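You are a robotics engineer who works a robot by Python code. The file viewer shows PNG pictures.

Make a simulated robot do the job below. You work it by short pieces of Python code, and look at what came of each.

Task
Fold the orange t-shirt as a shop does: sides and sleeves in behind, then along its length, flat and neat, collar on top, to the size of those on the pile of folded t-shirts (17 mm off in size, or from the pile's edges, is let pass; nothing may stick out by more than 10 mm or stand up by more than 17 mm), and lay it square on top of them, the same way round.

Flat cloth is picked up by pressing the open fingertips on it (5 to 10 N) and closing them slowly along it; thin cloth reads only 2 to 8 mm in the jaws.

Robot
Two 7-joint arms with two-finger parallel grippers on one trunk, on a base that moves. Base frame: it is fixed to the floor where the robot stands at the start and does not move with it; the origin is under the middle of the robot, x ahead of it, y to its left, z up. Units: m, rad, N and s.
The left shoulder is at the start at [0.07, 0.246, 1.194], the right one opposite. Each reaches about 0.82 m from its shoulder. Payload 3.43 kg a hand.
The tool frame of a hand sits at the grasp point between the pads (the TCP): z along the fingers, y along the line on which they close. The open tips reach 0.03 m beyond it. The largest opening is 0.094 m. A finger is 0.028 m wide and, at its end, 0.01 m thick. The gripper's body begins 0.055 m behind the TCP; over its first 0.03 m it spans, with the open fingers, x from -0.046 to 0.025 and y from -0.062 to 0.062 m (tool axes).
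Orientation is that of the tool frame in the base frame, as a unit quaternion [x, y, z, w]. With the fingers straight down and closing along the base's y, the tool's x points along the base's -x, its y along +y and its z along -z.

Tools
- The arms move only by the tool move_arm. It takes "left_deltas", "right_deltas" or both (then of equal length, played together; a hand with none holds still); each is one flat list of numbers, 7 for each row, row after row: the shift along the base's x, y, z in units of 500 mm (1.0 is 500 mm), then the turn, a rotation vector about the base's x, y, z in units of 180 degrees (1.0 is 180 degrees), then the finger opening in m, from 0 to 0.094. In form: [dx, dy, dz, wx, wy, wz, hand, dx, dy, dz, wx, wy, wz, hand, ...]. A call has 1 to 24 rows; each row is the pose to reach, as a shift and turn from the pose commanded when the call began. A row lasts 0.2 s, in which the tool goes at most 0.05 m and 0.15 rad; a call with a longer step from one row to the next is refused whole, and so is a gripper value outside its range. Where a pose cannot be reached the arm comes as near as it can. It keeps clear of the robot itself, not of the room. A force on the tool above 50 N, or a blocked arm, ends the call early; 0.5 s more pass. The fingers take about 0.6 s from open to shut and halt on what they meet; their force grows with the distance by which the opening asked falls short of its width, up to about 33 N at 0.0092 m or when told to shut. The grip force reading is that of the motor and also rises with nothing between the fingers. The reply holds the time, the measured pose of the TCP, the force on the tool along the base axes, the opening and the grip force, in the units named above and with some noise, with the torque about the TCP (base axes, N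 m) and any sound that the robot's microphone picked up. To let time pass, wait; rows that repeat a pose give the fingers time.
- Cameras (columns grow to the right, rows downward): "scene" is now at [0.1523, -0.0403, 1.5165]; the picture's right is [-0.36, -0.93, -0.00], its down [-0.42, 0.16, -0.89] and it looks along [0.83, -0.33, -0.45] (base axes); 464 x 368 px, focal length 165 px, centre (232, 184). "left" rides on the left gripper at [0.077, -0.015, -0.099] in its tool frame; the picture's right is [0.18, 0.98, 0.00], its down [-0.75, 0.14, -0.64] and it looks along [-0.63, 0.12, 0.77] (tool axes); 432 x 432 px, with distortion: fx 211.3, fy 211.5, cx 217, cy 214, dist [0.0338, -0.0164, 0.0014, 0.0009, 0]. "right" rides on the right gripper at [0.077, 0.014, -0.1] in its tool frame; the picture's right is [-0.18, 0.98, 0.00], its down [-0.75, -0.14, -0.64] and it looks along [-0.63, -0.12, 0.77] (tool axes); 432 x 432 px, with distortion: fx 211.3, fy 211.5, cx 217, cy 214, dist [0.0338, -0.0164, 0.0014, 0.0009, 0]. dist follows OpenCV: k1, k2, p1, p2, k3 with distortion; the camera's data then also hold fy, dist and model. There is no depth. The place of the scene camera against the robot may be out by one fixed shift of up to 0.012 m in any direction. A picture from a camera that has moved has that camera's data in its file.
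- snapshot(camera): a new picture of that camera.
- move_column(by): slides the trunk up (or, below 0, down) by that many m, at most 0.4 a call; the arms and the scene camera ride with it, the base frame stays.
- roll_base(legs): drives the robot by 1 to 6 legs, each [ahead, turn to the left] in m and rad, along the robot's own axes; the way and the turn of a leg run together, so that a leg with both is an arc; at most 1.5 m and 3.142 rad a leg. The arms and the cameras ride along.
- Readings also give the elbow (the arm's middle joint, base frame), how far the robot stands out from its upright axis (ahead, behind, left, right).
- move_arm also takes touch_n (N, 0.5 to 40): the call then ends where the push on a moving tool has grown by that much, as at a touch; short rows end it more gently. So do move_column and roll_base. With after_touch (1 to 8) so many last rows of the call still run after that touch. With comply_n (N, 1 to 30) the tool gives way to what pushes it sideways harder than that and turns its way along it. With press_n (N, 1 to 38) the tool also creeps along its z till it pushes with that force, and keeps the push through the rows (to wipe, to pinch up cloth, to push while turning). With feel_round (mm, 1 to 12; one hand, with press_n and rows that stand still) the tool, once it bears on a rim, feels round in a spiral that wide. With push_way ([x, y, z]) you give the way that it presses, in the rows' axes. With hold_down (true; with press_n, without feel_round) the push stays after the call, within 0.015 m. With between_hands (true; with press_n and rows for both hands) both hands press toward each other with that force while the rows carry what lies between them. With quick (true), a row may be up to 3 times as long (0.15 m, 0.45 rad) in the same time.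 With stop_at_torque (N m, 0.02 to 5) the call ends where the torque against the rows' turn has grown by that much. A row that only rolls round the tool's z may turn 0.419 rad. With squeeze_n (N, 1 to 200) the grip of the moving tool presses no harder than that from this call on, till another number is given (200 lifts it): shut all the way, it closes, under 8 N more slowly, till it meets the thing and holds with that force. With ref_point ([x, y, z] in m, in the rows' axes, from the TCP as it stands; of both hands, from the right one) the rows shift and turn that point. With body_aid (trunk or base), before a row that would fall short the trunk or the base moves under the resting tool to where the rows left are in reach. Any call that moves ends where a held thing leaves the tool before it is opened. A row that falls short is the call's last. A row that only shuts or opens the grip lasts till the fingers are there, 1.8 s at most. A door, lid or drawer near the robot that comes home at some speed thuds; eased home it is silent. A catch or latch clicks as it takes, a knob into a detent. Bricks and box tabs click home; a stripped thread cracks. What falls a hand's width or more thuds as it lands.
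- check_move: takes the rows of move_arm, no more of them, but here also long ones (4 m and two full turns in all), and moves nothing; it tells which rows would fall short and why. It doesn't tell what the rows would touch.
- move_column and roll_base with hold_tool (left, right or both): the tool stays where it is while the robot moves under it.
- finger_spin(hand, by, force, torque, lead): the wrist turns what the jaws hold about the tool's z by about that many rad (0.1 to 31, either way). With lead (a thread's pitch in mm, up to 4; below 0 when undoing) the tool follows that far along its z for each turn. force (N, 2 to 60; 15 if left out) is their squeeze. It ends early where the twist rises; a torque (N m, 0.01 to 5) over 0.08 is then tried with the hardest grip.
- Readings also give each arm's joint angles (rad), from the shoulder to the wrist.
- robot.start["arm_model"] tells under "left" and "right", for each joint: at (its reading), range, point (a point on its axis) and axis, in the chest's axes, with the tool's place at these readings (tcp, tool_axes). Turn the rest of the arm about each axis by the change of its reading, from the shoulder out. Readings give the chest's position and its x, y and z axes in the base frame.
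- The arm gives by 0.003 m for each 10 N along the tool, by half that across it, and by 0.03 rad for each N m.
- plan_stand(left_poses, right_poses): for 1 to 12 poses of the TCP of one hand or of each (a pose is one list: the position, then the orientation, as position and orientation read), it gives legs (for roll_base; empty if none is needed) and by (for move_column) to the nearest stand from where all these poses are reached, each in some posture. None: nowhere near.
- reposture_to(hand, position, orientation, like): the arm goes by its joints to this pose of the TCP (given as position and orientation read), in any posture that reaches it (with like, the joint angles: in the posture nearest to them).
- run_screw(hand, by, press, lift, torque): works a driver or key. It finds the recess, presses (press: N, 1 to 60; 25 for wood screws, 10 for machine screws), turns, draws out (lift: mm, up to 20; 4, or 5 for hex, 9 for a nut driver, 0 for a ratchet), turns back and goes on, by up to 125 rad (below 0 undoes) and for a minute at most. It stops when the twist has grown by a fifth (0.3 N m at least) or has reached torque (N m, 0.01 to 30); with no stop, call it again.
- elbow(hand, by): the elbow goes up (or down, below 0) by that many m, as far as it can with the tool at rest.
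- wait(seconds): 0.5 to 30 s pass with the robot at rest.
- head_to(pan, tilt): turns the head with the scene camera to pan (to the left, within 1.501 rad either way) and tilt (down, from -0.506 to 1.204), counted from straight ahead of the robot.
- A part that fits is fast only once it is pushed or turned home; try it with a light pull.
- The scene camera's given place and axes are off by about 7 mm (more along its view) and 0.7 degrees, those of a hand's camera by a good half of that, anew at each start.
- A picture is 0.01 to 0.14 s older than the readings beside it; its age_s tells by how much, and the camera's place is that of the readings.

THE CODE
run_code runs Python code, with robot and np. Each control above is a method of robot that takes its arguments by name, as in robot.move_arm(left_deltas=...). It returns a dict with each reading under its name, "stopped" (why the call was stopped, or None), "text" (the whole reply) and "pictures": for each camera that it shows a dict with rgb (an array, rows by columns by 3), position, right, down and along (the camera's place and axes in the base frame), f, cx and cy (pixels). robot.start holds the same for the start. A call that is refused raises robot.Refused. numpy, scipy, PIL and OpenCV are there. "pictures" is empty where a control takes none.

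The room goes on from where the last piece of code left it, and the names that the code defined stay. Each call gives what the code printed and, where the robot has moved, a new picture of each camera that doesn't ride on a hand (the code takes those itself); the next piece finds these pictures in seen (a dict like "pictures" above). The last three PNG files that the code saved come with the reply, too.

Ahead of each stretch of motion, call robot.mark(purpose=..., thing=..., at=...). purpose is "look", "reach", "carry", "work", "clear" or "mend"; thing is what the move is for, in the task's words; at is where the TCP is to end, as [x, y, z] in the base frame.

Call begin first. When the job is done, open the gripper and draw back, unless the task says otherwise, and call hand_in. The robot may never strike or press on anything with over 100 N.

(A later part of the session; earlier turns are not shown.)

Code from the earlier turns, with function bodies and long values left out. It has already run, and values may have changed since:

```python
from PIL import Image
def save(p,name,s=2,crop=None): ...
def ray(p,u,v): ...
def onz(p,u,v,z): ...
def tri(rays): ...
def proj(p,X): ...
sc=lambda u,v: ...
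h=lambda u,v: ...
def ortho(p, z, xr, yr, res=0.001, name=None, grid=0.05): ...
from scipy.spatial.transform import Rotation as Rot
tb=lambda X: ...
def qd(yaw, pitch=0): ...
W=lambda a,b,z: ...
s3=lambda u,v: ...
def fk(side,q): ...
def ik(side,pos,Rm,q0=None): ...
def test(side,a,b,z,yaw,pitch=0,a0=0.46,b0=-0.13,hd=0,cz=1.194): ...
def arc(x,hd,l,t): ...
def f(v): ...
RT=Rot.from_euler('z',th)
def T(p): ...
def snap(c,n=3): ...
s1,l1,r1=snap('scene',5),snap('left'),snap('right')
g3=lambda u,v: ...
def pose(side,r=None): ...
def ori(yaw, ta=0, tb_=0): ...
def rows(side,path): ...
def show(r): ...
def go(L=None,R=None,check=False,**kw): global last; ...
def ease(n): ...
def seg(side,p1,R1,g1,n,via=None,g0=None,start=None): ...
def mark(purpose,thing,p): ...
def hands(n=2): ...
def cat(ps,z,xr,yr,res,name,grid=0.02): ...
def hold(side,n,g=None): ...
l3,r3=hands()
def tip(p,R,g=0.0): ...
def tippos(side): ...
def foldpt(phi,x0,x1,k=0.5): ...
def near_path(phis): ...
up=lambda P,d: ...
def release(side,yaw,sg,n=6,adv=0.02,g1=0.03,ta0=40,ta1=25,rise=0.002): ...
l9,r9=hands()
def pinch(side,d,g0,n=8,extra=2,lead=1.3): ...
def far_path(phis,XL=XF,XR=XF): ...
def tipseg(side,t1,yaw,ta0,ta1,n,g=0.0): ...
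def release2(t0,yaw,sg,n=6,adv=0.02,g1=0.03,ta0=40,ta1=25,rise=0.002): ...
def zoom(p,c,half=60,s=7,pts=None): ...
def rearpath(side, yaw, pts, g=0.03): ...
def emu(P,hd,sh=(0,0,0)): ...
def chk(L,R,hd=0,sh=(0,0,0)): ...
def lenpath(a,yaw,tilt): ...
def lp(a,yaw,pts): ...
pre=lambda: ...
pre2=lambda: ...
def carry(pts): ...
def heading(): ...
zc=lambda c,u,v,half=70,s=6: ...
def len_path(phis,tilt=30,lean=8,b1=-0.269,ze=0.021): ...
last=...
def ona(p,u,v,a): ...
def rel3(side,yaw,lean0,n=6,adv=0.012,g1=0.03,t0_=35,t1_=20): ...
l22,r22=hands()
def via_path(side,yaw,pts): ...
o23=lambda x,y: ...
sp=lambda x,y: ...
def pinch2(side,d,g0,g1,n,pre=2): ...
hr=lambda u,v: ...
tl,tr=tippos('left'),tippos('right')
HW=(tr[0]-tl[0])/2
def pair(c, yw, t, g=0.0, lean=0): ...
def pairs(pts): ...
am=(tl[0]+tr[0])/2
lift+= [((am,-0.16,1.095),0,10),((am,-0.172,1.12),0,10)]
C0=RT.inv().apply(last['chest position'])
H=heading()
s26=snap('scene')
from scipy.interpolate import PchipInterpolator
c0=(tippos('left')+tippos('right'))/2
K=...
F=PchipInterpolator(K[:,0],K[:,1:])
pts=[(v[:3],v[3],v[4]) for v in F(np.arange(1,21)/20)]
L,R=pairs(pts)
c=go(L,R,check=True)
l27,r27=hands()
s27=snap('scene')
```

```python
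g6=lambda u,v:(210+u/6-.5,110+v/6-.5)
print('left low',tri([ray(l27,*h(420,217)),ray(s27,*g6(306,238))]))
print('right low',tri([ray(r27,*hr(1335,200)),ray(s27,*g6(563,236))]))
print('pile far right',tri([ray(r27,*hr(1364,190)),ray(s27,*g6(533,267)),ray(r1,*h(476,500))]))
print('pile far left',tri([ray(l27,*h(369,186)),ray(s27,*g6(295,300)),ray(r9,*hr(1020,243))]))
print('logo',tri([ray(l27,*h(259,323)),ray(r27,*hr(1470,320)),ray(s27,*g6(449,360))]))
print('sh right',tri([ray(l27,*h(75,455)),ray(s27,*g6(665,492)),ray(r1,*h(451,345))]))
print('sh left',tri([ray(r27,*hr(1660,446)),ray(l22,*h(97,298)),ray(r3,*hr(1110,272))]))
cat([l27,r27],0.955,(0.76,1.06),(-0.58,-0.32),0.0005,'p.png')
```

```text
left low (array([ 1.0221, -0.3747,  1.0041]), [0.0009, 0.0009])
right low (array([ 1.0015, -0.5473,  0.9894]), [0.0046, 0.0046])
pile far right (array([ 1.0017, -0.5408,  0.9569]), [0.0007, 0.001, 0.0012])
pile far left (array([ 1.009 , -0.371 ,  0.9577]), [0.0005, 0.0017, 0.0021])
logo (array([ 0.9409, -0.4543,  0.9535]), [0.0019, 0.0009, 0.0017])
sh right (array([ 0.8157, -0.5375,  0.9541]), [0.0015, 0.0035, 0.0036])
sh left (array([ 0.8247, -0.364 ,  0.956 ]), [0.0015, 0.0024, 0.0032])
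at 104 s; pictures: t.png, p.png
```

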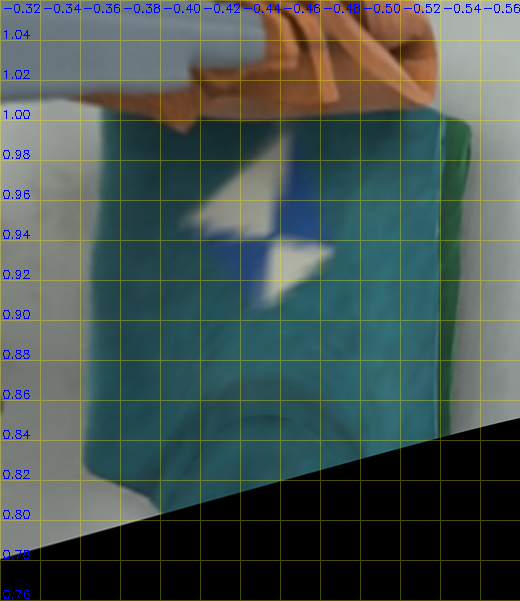

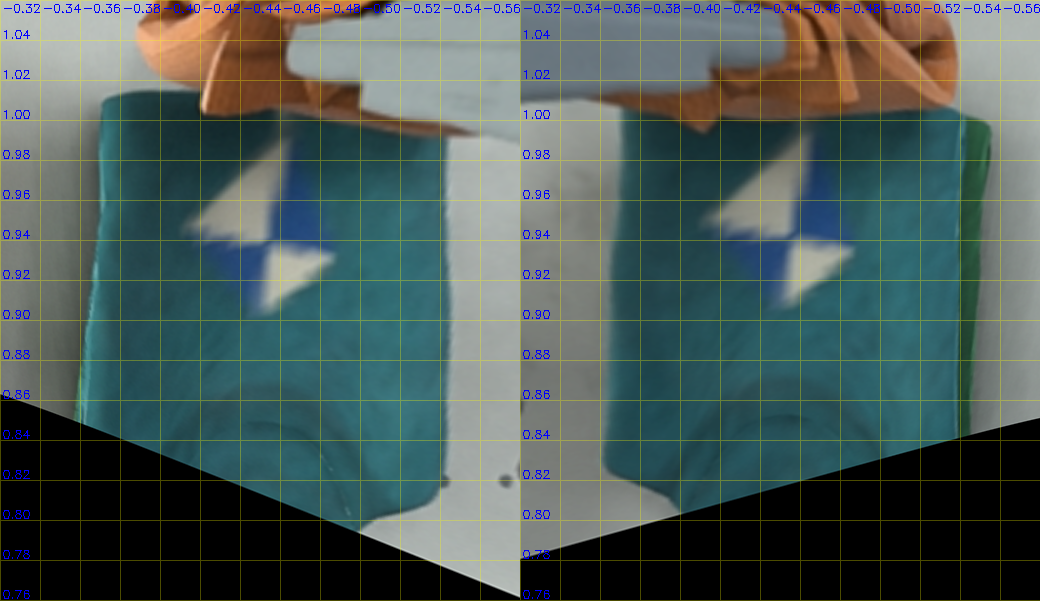

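```python
bl=lambda a:-0.4518-(a-0.878)*0.052
K=np.array([[0,0.978,1.115,25],[0.17,0.969,1.088,26],[0.36,0.943,1.064,27],[0.55,0.917,1.038,24],[0.72,0.898,1.012,17],[0.87,0.885,0.986,9],[1,0.879,0.969,2]])
F=PchipInterpolator(K[:,0],K[:,1:])
pts=[((v[0],bl(v[0]),v[1]),-93,v[2]) for v in F(np.arange(1,13)/12)]
L,R=pairs(pts)
c=go(L,R,check=True)
if 'every row' in c['text']:
    mark('carry','orange t-shirt (folded, onto the pile)',L[-1][0])
    go(L,R)
l28,r28=hands();s28=snap('scene');cat([l28,r28,s28],0.968,(0.76,1.06),(-0.58,-0.32),0.0005,'p.png')
```

```text
every row is in reach
t 106.9 stopped None
left [ 0.8794 -0.3845  1.005 ] z [ 0.042 -0.011 -0.999] y [ 0.998 -0.051  0.042] F [-0.1 -0.4 13.8] Tq [-0.09 -0.21  0.01] open 0.0097 grip 16.2 
    q [1.417, -0.312, 1.745, 1.101, -1.133, -2.086, 0.609] elb [ 0.831 -0.054  1.157]
right [ 0.8743 -0.5145  1.0057] z [ 0.049 -0.002 -0.999] y [-0.997  0.052 -0.049] F [ 1.3  2.9 15.1] Tq [ 0.03 -0.15  0.03] open 0.0089 grip 16.9 
    q [1.477, 1.34, 1.676, 2.059, -1.004, -1.887, -0.342] elb [ 0.57  -0.674  1.187]
chest [ 0.4795 -0.1321  1.1926]
["left joints allow a turn about the tool's z of: [2.443, -2.618]", "right joints allow a turn about the tool's z of: [3.316, -2.618]"]
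at 107 s; pictures: scene, h.png, t.png, p.png
```

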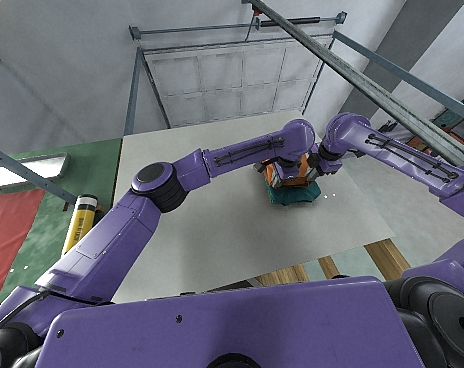

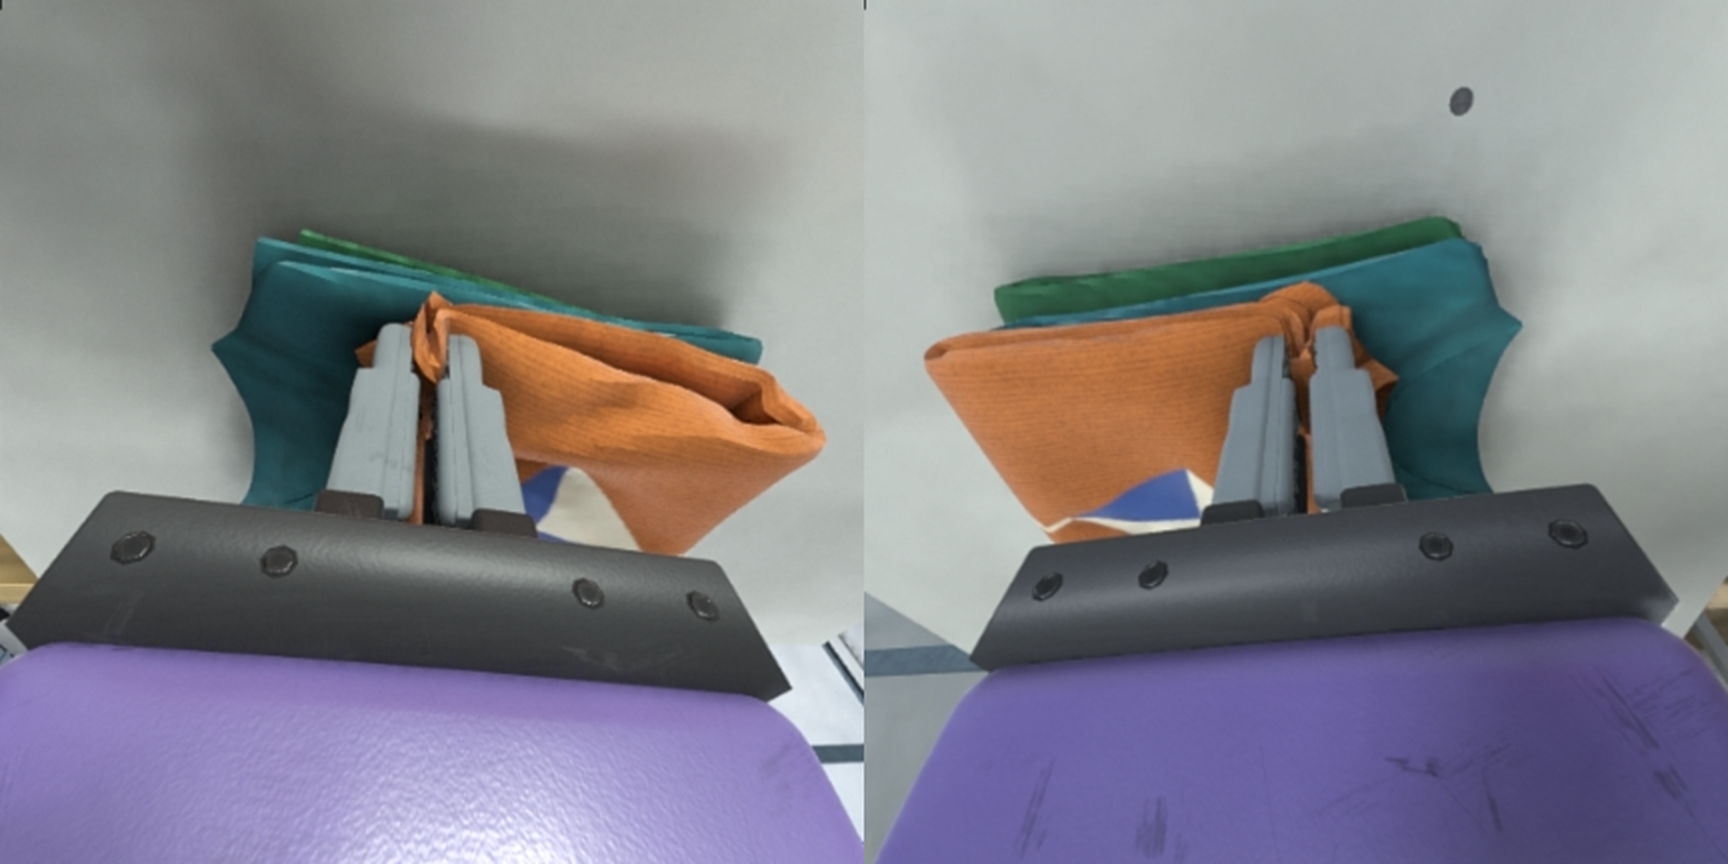

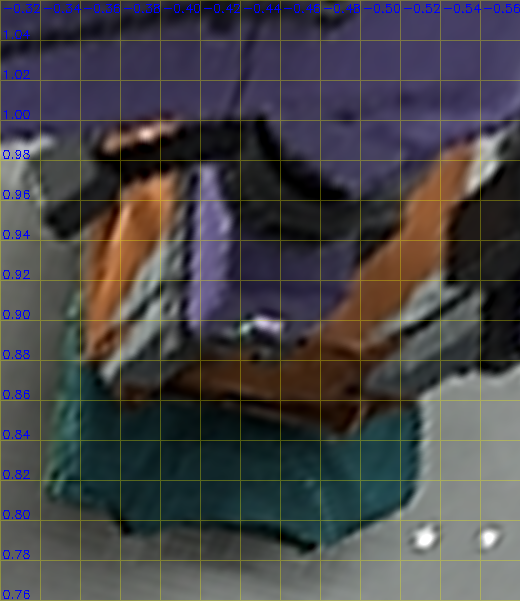

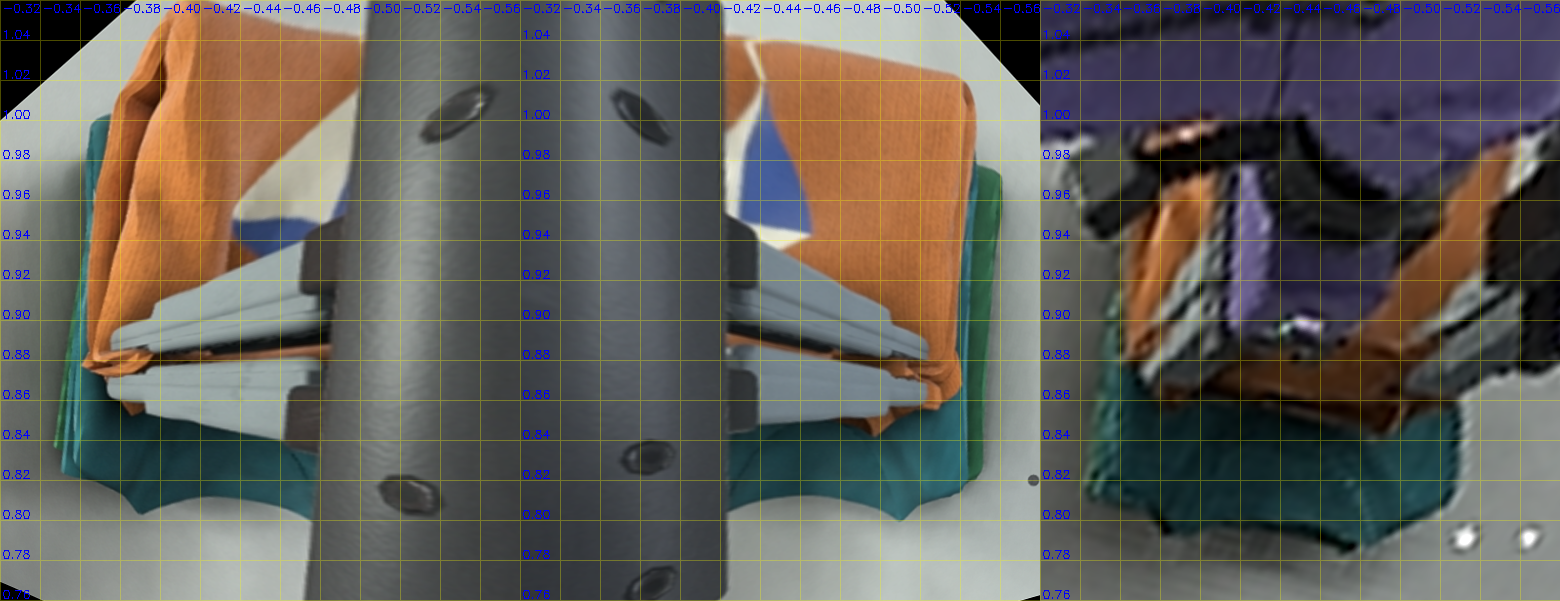

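```python
Image.fromarray(np.vstack([np.hstack([zoom(l27,(216,160),55,7),zoom(r27,(222,160),55,7)]),np.hstack([zoom(l28,(216,160),55,7),zoom(r28,(222,160),55,7)])])).save('z.png')
def onb(p,u,v,b):
    o,d=ray(p,u,v);return o+d*(b-o[1])/d[1]
print('closed left',onb(l28,*h(824,440),-0.378),onb(l28,*h(824,440),-0.385),'closed right',onb(r28,*hr(924,356),-0.538))
```

```text
closed left [ 1.0017 -0.378   1.0072] [ 1.0148 -0.385   0.9981] closed right [ 1.0363 -0.538   0.9533]
at 107 s; pictures: z.png
```

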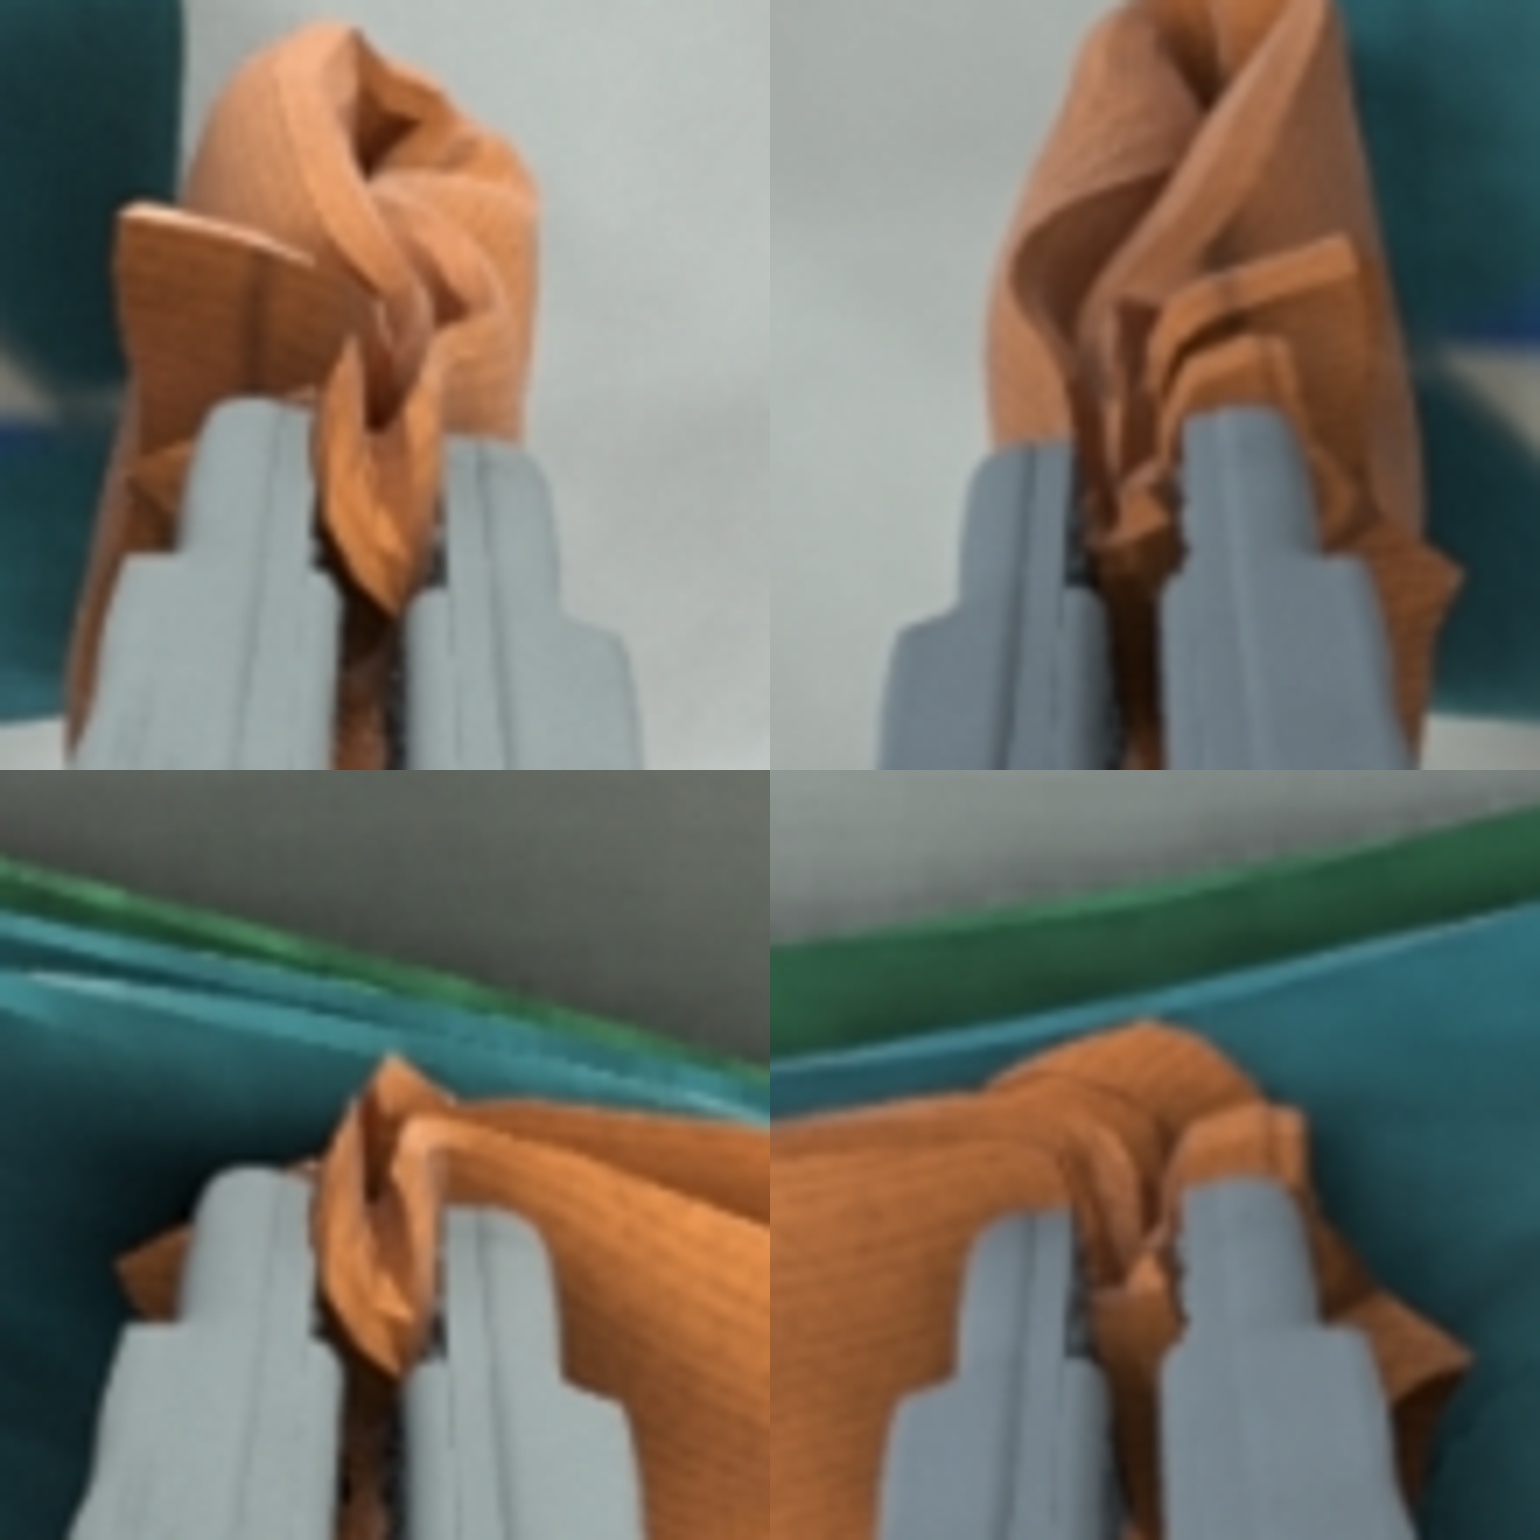

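```python
pts=[((a,bl(a),z),-93,t) for a,z,t in [(0.879,0.982,-1),(0.879,0.993,-7),(0.878,1.001,-14),(0.877,1.005,-20),(0.877,1.006,-24)]]
L,R=pairs(pts)
c=go(L,R,check=True)
if 'every row' in c['text']:
    mark('mend','orange t-shirt (free the tucked hem)',L[-1][0])
    go(L,R)
l29,r29=hands();s29=snap('scene');save(s29,'s.png',6,(210,110,390,240))
```

```text
left hand would fall short: row 4, 5 (row 4: joint 2 at its end (1 is at the shoulder); short by 0.004 m and 0.105 rad; no clear posture reaches the last pose from here; it does with the base 0.1 m ahead and 0.0 to the left; it does with the tool turned by [-0.227, -0.105, 0.07] rad about the base axes; with body_aid the robot looks for a place from which the rows are in reach)
at 107 s; pictures: scene, h.png, s.png
```

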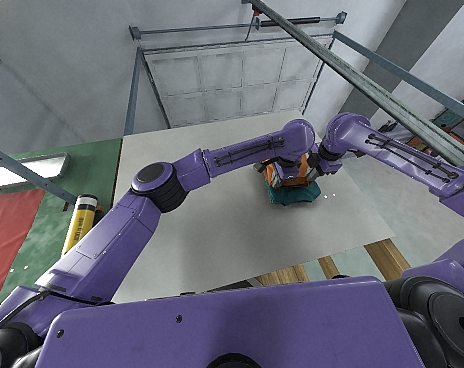

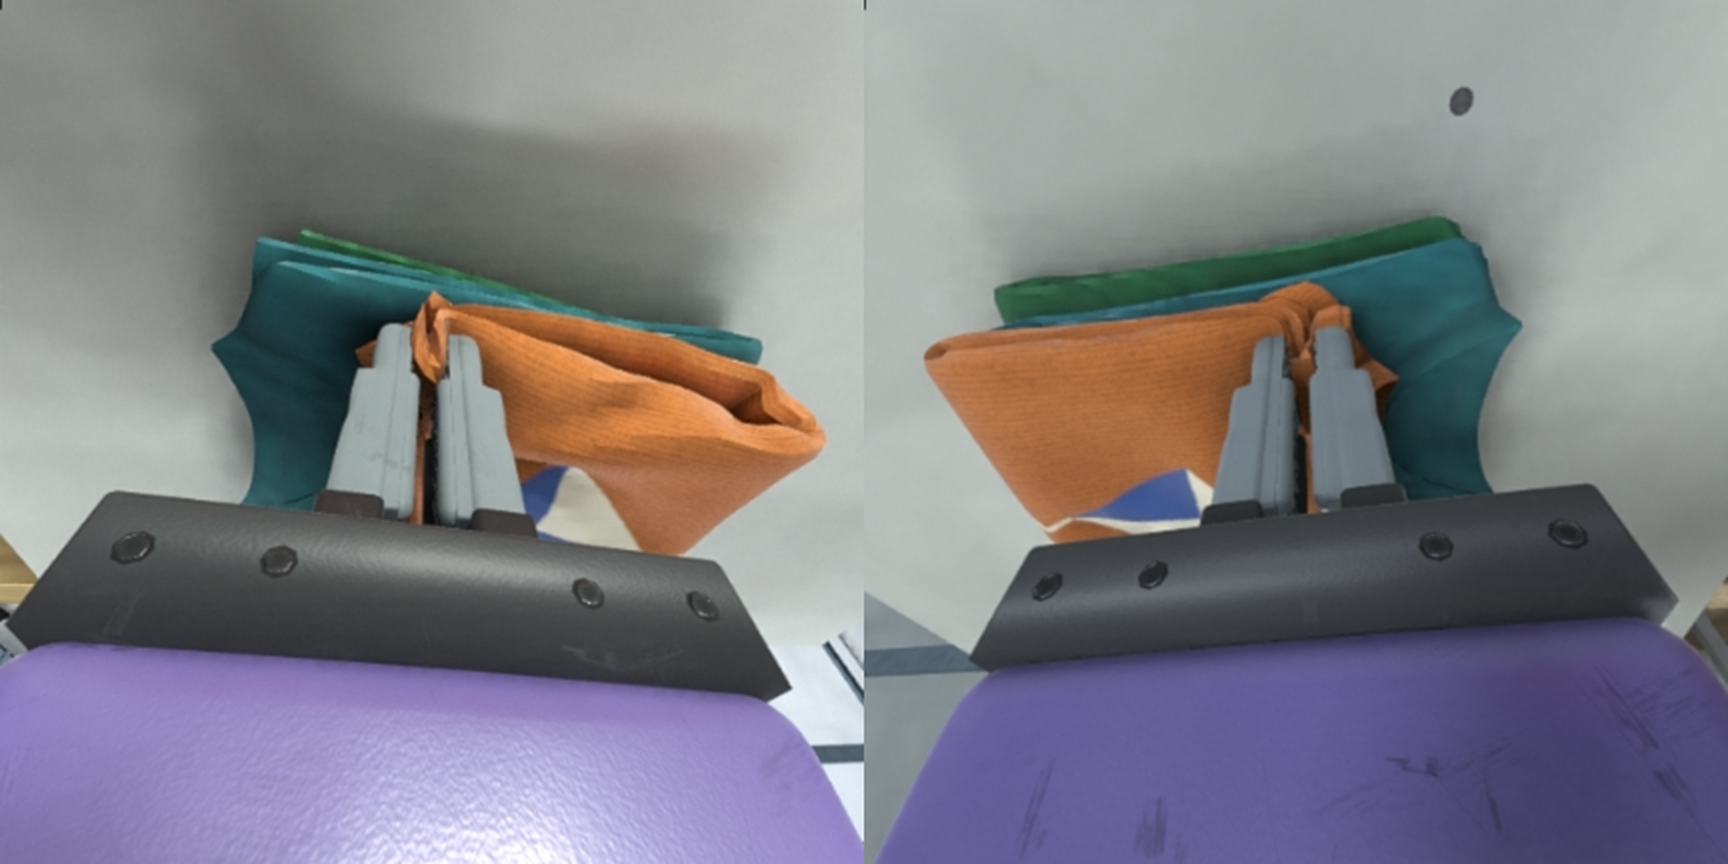

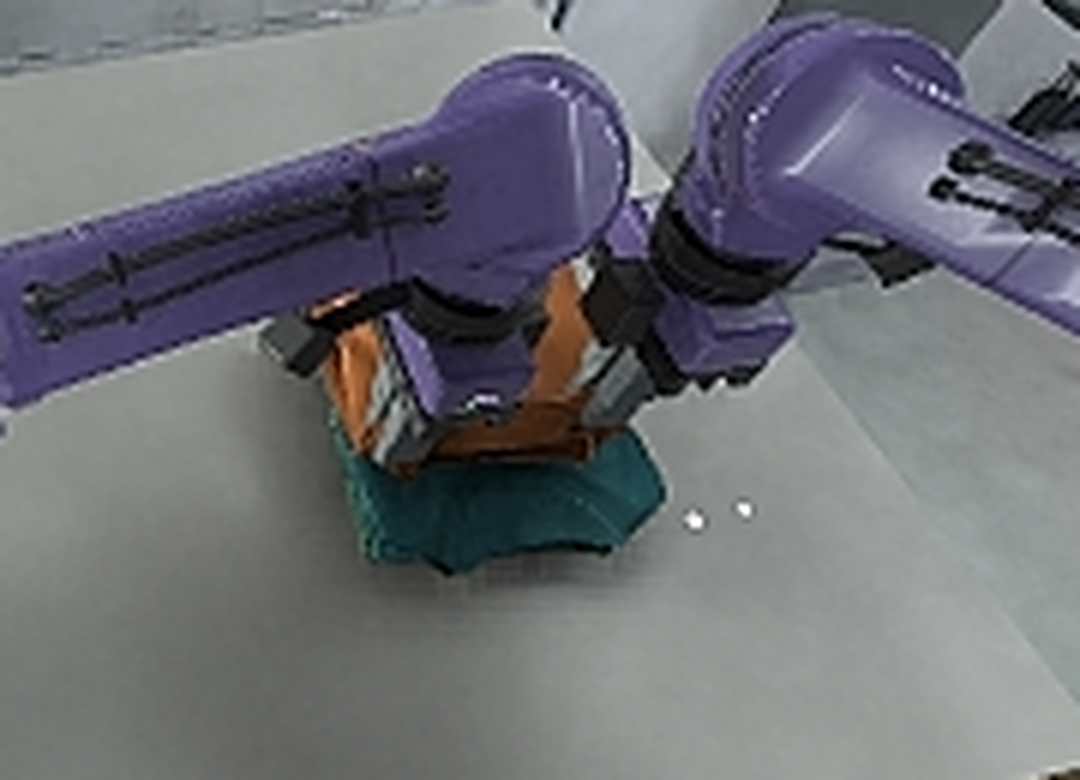

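```python
for tm,le in ((-22,9),(-18,7),(-13,0)):
    pts=[((a,bl(a),z),-93,t*tm,0.0,le*t) for a,z,t in [(0.879,0.982,0.05),(0.879,0.993,0.3),(0.878,1.001,0.6),(0.877,1.005,0.85),(0.877,1.006,1)]]
    L,R=pairs(pts)
    c=go(L,R,check=True)
    if 'every row' in c['text']:
        mark('mend','orange t-shirt (free the tucked hem)',L[-1][0])
        go(L,R);print(tm,le);break
l29,r29=hands();s29=snap('scene');save(s29,'s.png',6,(210,110,390,240))
```

```text
every row is in reach
t 108.7 stopped None
left [ 0.8934 -0.3842  1.0274] z [-0.382 -0.13  -0.915] y [ 0.924 -0.052 -0.379] F [-1.1 -1.3  0.7] Tq [ 0.06 -0.29 -0.03] open 0.0086 grip 15.3 
    q [1.386, -0.33, 1.932, 0.824, -0.815, -2.166, 0.459] elb [ 0.828 -0.057  1.154]
right [ 0.8851 -0.5219  1.0274] z [-0.386  0.065 -0.92 ] y [-0.92   0.048  0.39 ] F [ 0.2  0.3 -0.6] Tq [ 0.09 -0.03 -0.04] open 0.008 grip 15.7 
    q [1.663, 1.075, 1.482, 1.662, -0.372, -2.414, -0.113] elb [ 0.643 -0.65   1.205]
chest [ 0.4816 -0.1347  1.1925]
["left joints allow a turn about the tool's z of: [1.222, -2.967]", "right joints allow a turn about the tool's z of: [4.712, -3.316]"]
-22 9
at 109 s; pictures: scene, h.png, s.png
```

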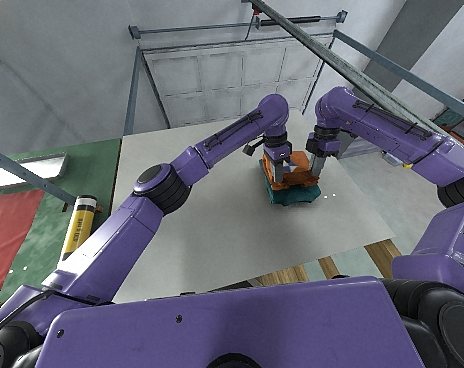

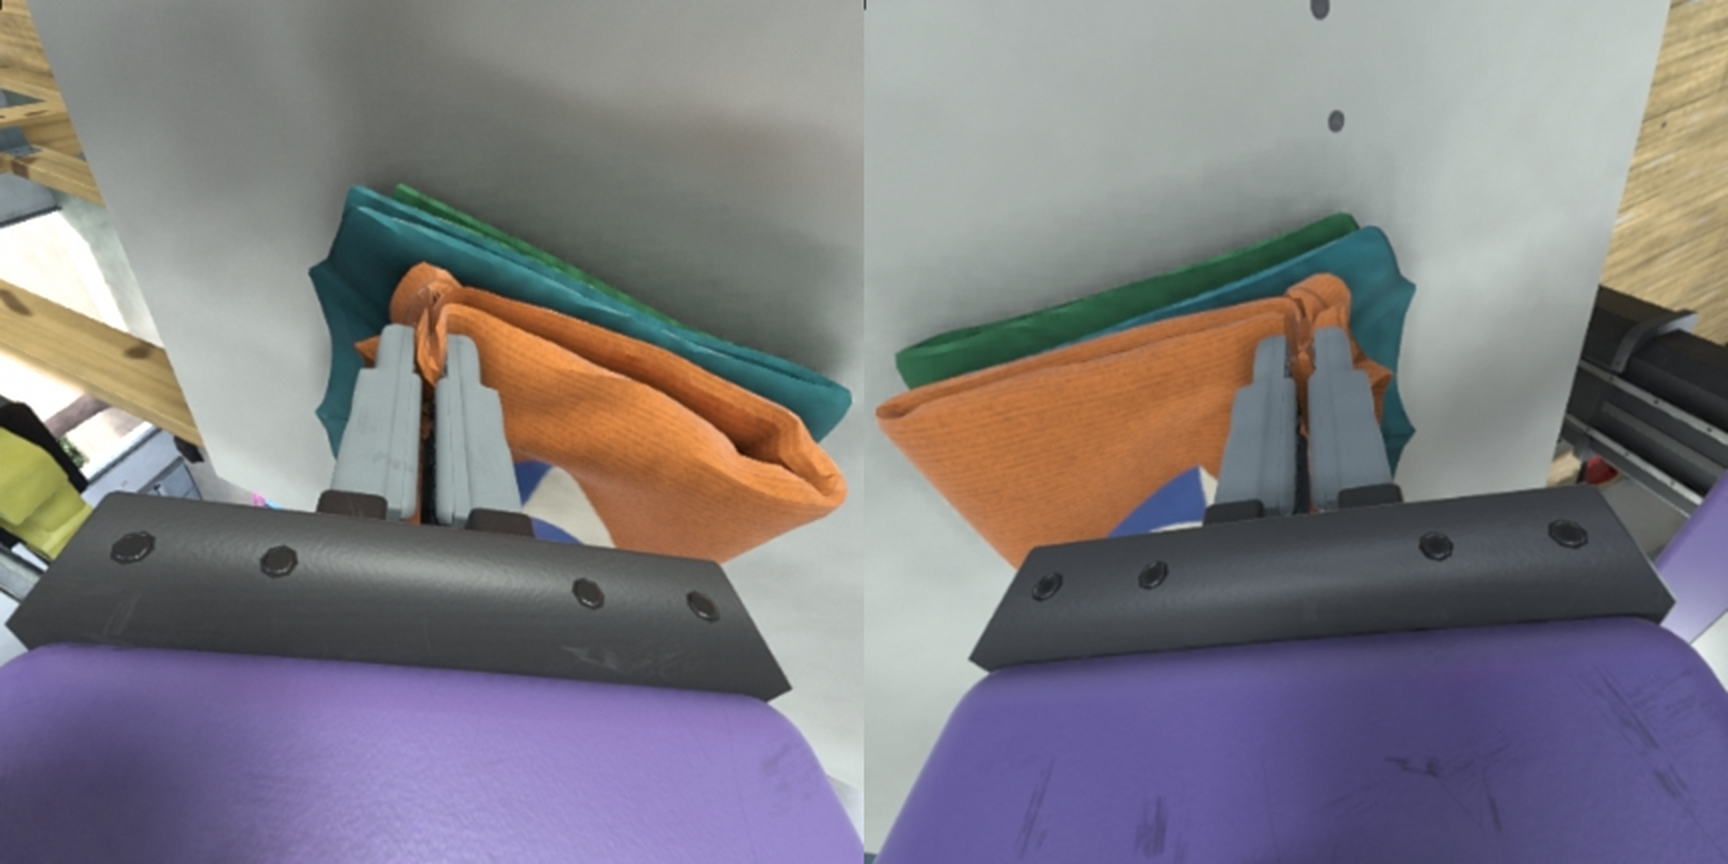

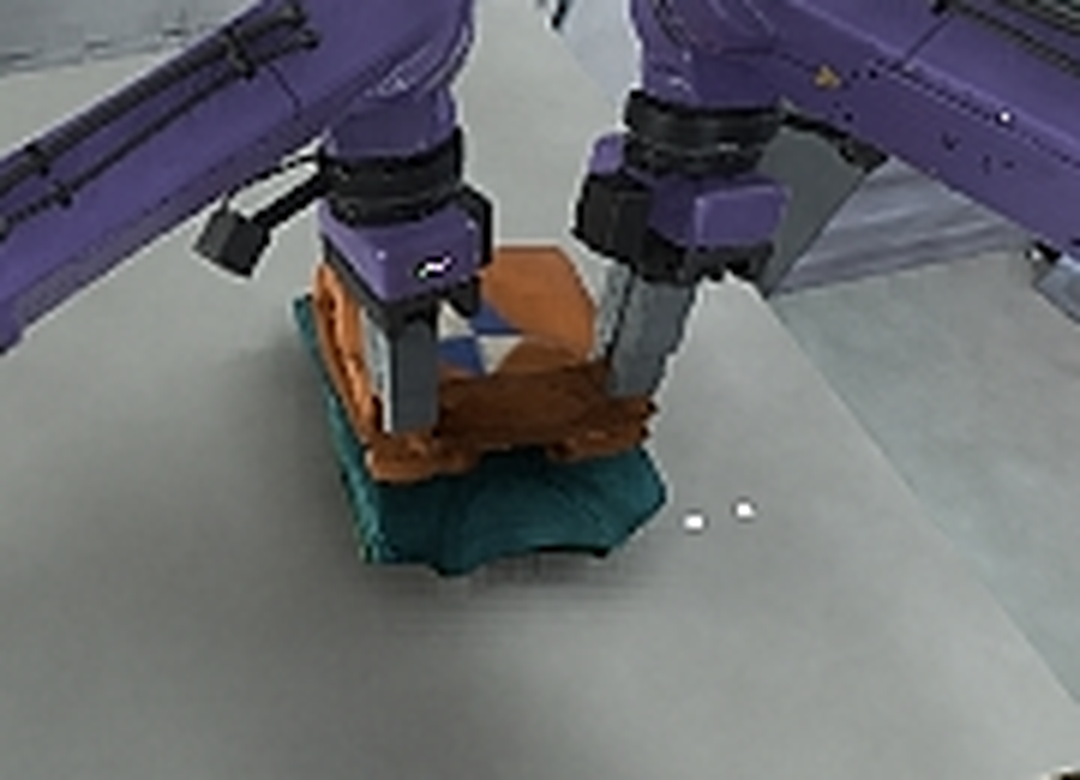

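```python
Image.fromarray(np.hstack([zoom(l29,(216,155),45,9),zoom(r29,(222,155),45,9)])).save('z.png')
save(snap('scene',8),'s.png',14,(258,155,332,212))
print(tippos('left'),tippos('right'))
print(onb(l29,*h(425,263),-0.372),onb(l29,*h(425,263),-0.38),onb(r29,*hr(1325,274),-0.535))
print('closed',onb(l29,*h(846,490),-0.385),onb(r29,*hr(877,412),-0.538))
print(tri([ray(r29,*hr(877,412)),ray(s29,*g6(557,248))]))
```

```text
[ 0.882  -0.3881  1.    ] [ 0.8735 -0.52    0.9998]
[ 0.8596 -0.372   0.9621] [ 0.8537 -0.38    0.9469] [ 0.8472 -0.535   0.9728]
closed [ 1.0146 -0.385   0.9876] [ 1.0205 -0.538   0.9399]
(array([ 0.9992, -0.5505,  0.9738]), [0.0001, 0.0001])
at 109 s; pictures: z.png, s.png
```

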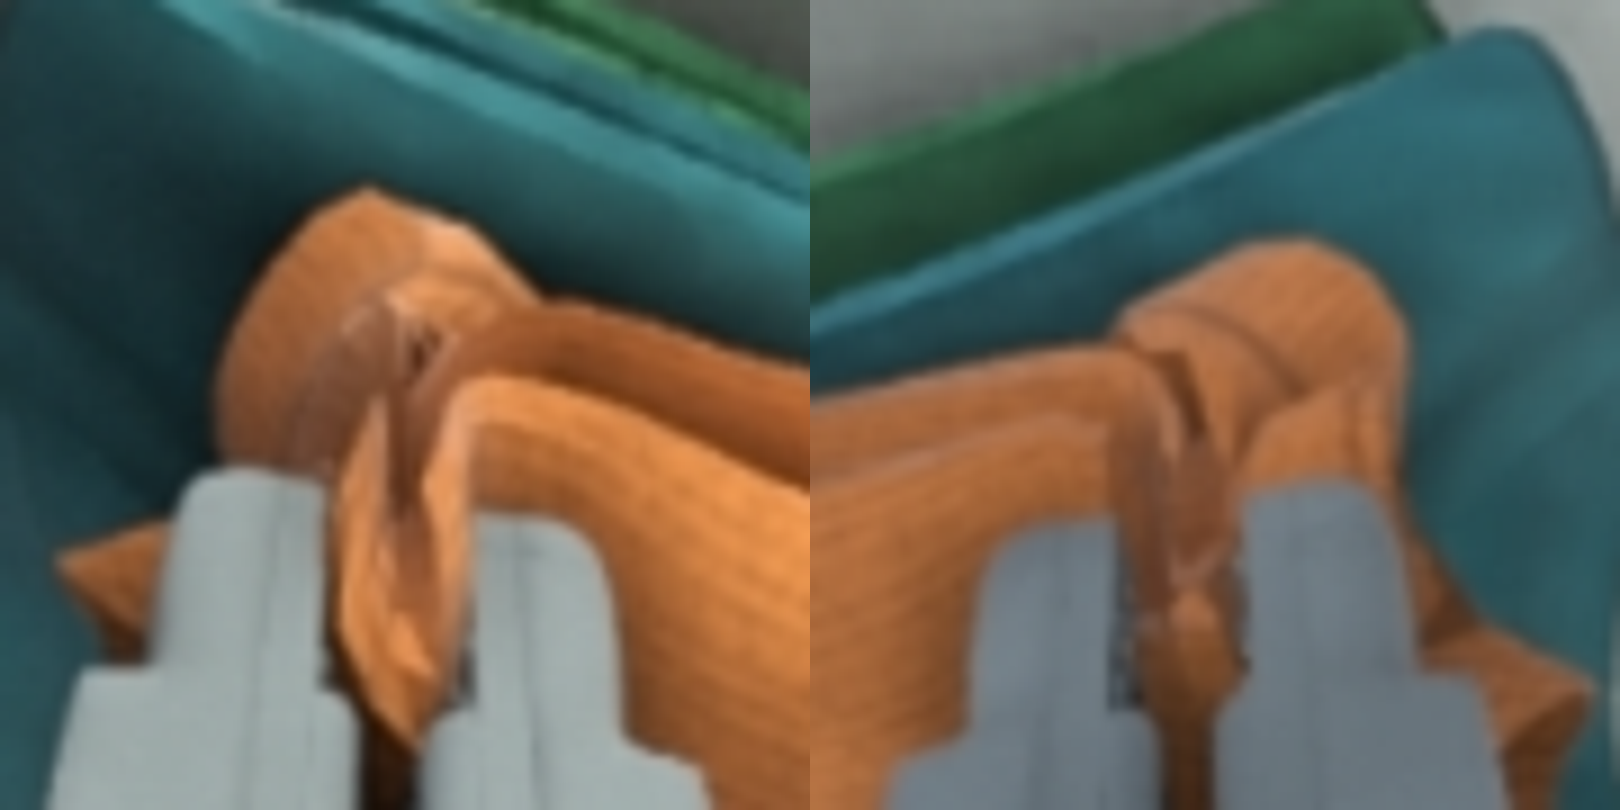

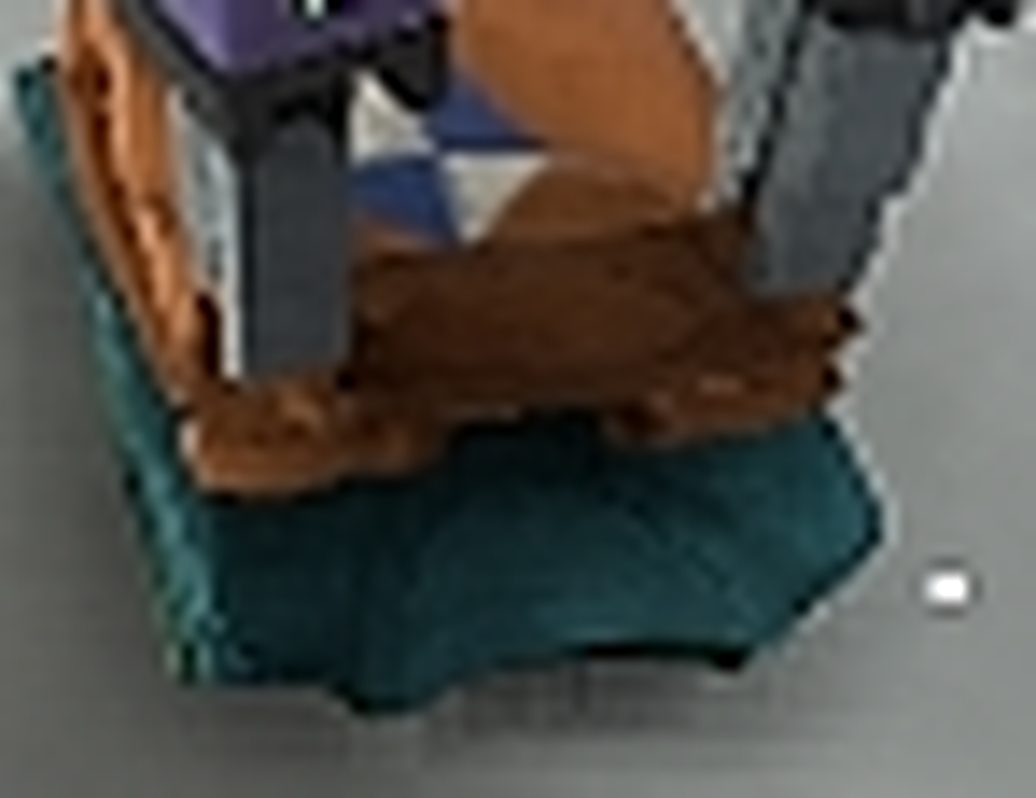

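```python
pts=[((a,-0.4505,z),yw,t,0.0,le) for a,z,yw,t,le in [(0.873,1.004,-93,-22,9),(0.866,1.006,-92.3,-22,9),(0.863,1.002,-91.8,-22,9),(0.864,0.995,-91.5,-22,9),(0.868,0.988,-91.5,-21,8),(0.872,0.982,-91.5,-19,6),(0.875,0.977,-91.5,-16,4),(0.876,0.975,-91.5,-13,2)]]
L,R=pairs(pts)
c=go(L,R,check=True)
if 'every row' in c['text']:
    mark('mend','orange t-shirt (lay the hem out flat on the pile)',L[-1][0])
    go(L,R)
l30,r30=hands();s30=snap('scene',6);save(s30,'s.png',10,(245,135,340,215))
```

```text
every row is in reach
t 111.2 stopped None
left [ 0.8826 -0.3832  1.0077] z [-0.232 -0.032 -0.972] y [ 0.972 -0.027 -0.232] F [-1.3 -0.3  9.4] Tq [-0.15  0.23 -0.02] open 0.0089 grip 17.8 
    q [1.395, -0.342, 1.833, 0.904, -0.916, -2.15, 0.531] elb [ 0.826 -0.061  1.154]
right [ 0.8795 -0.5158  1.0075] z [-0.221  0.022 -0.975] y [-0.975  0.024  0.221] F [-2.9  0.9  6.2] Tq [ 0.15  0.05 -0.04] open 0.0084 grip 17.0 
    q [1.541, 1.171, 1.604, 1.833, -0.672, -2.199, -0.237] elb [ 0.618 -0.66   1.189]
chest [ 0.4798 -0.1335  1.1924]
["left joints allow a turn about the tool's z of: [1.222, -2.793]", "right joints allow a turn about the tool's z of: [4.887, -3.142]"]
at 112 s; pictures: scene, h.png, s.png
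```

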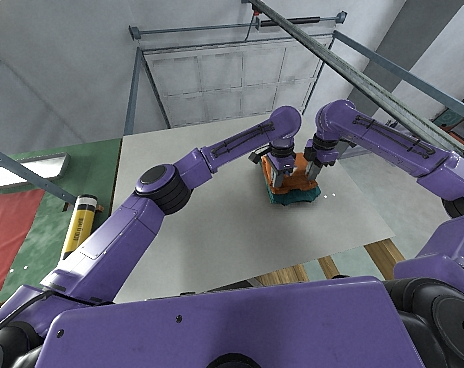

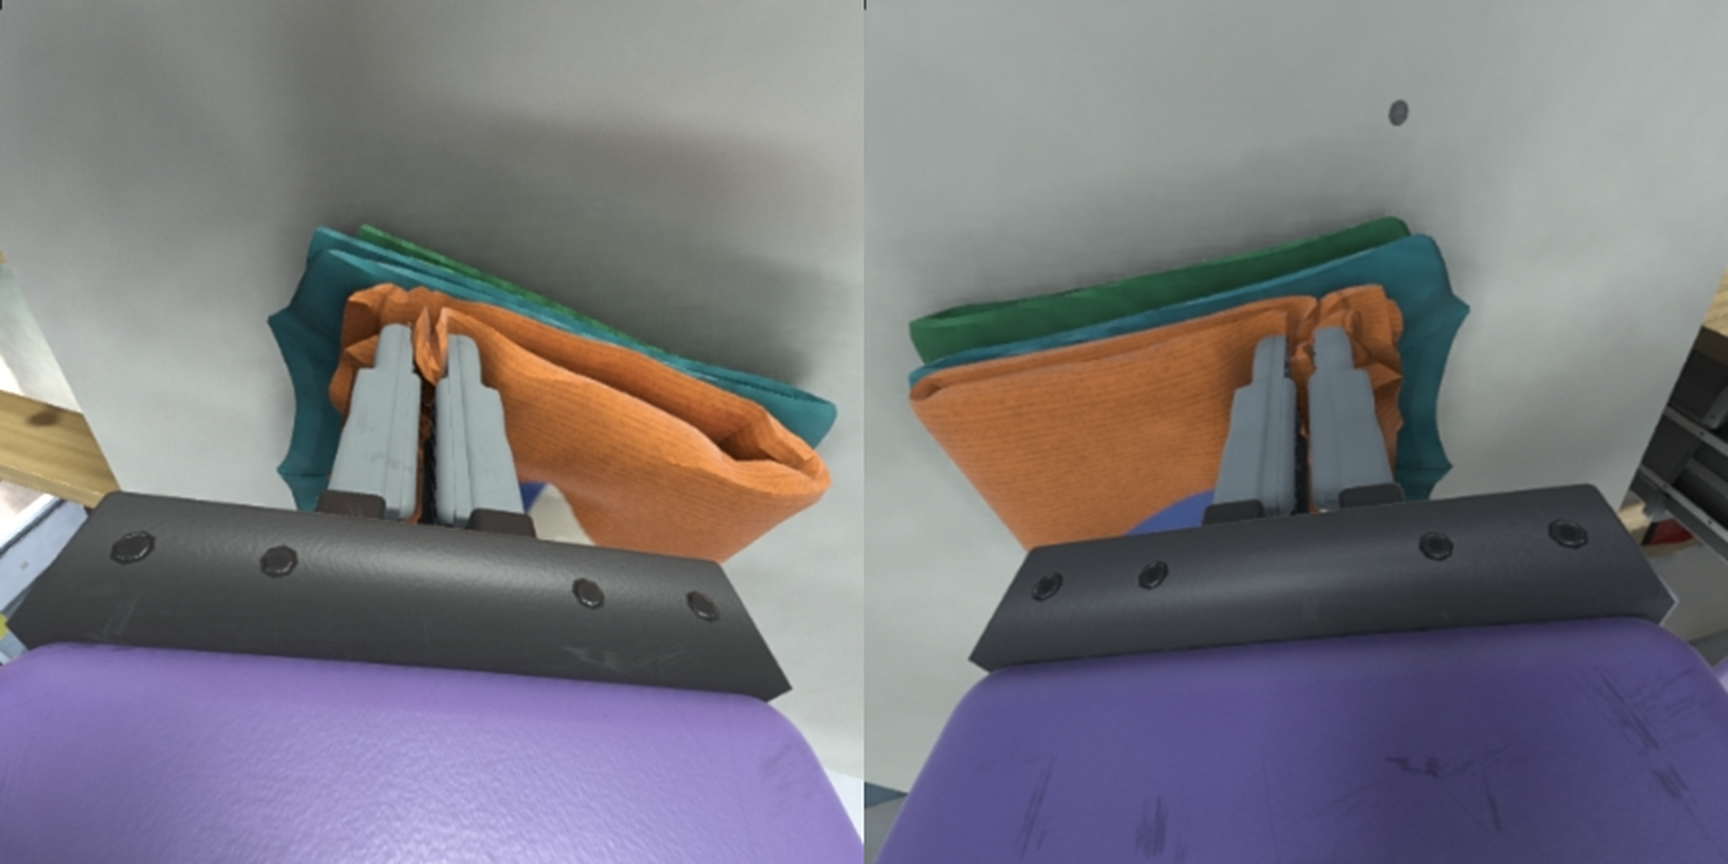

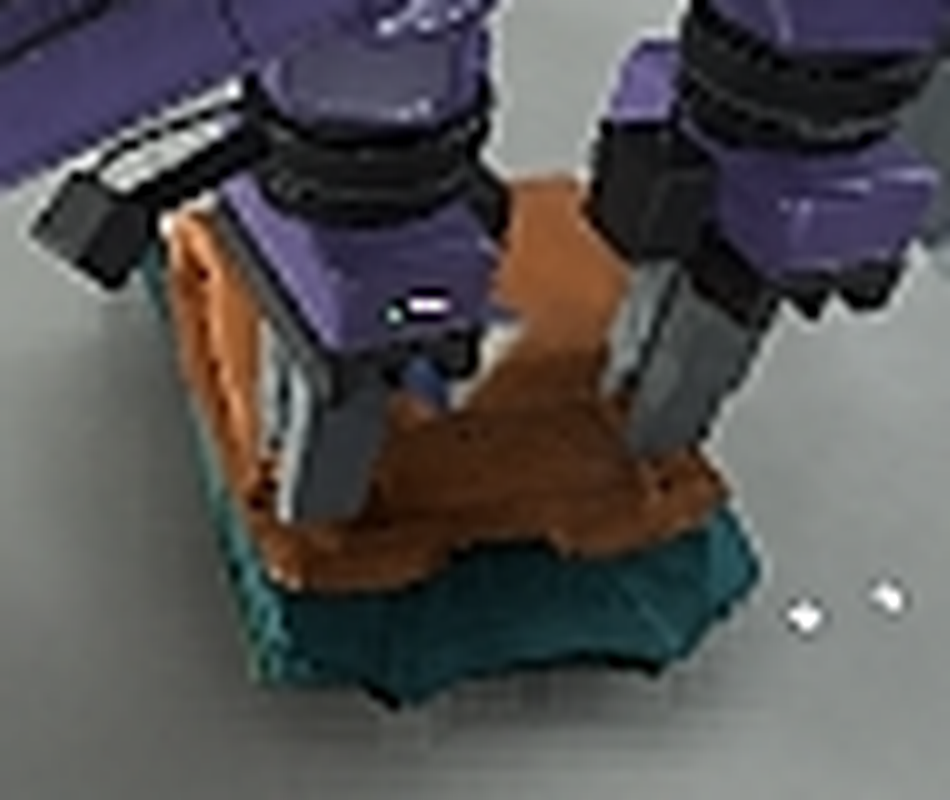

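```python
pts=[((a,-0.451,z),-91.7,t,0.0,le) for a,z,t,le in [(0.877,0.988,-14,3),(0.881,1.004,-15,6),(0.887,1.02,-16,9),(0.892,1.032,-17,11),(0.895,1.038,-17,12)]]
L,R=pairs(pts)
c=go(L,R,check=True)
if 'every row' in c['text']:
    mark('mend','orange t-shirt (free the tucked hem)',L[-1][0])
    go(L,R)
l31,r31=hands();s31=snap('scene',8);save(s31,'s.png',10,(245,125,340,215))
Image.fromarray(np.vstack([np.hstack([zoom(l30,(206,165),50,8),zoom(r30,(232,165),50,8)]),np.hstack([zoom(l31,(206,155),50,8),zoom(r31,(232,155),50,8)])])).save('z.png')
```

```text
every row is in reach
t 113.1 stopped None
left [ 0.9076 -0.3802  1.0624] z [-0.29  -0.19  -0.938] y [ 0.957 -0.026 -0.291] F [-0.9 -1.1 -0.2] Tq [ 0.03 -0.21 -0.01] open 0.0084 grip 16.3 
    q [1.429, -0.264, 1.965, 0.942, -0.871, -2.126, 0.506] elb [ 0.84  -0.04   1.166]
right [ 0.9034 -0.5194  1.063 ] z [-0.29   0.072 -0.954] y [-0.955  0.035  0.293] F [-0.7  1.  -0.1] Tq [-0.05 -0.09  0.  ] open 0.0078 grip 15.4 
    q [1.714, 1.066, 1.531, 1.648, -0.379, -2.409, -0.127] elb [ 0.645 -0.648  1.216]
chest [ 0.4817 -0.1347  1.193 ]
["left joints allow a turn about the tool's z of: [2.094, -2.967]", "right joints allow a turn about the tool's z of: [4.712, -3.142]"]
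at 116 s; pictures: scene, h.png, s.png, z.png
```

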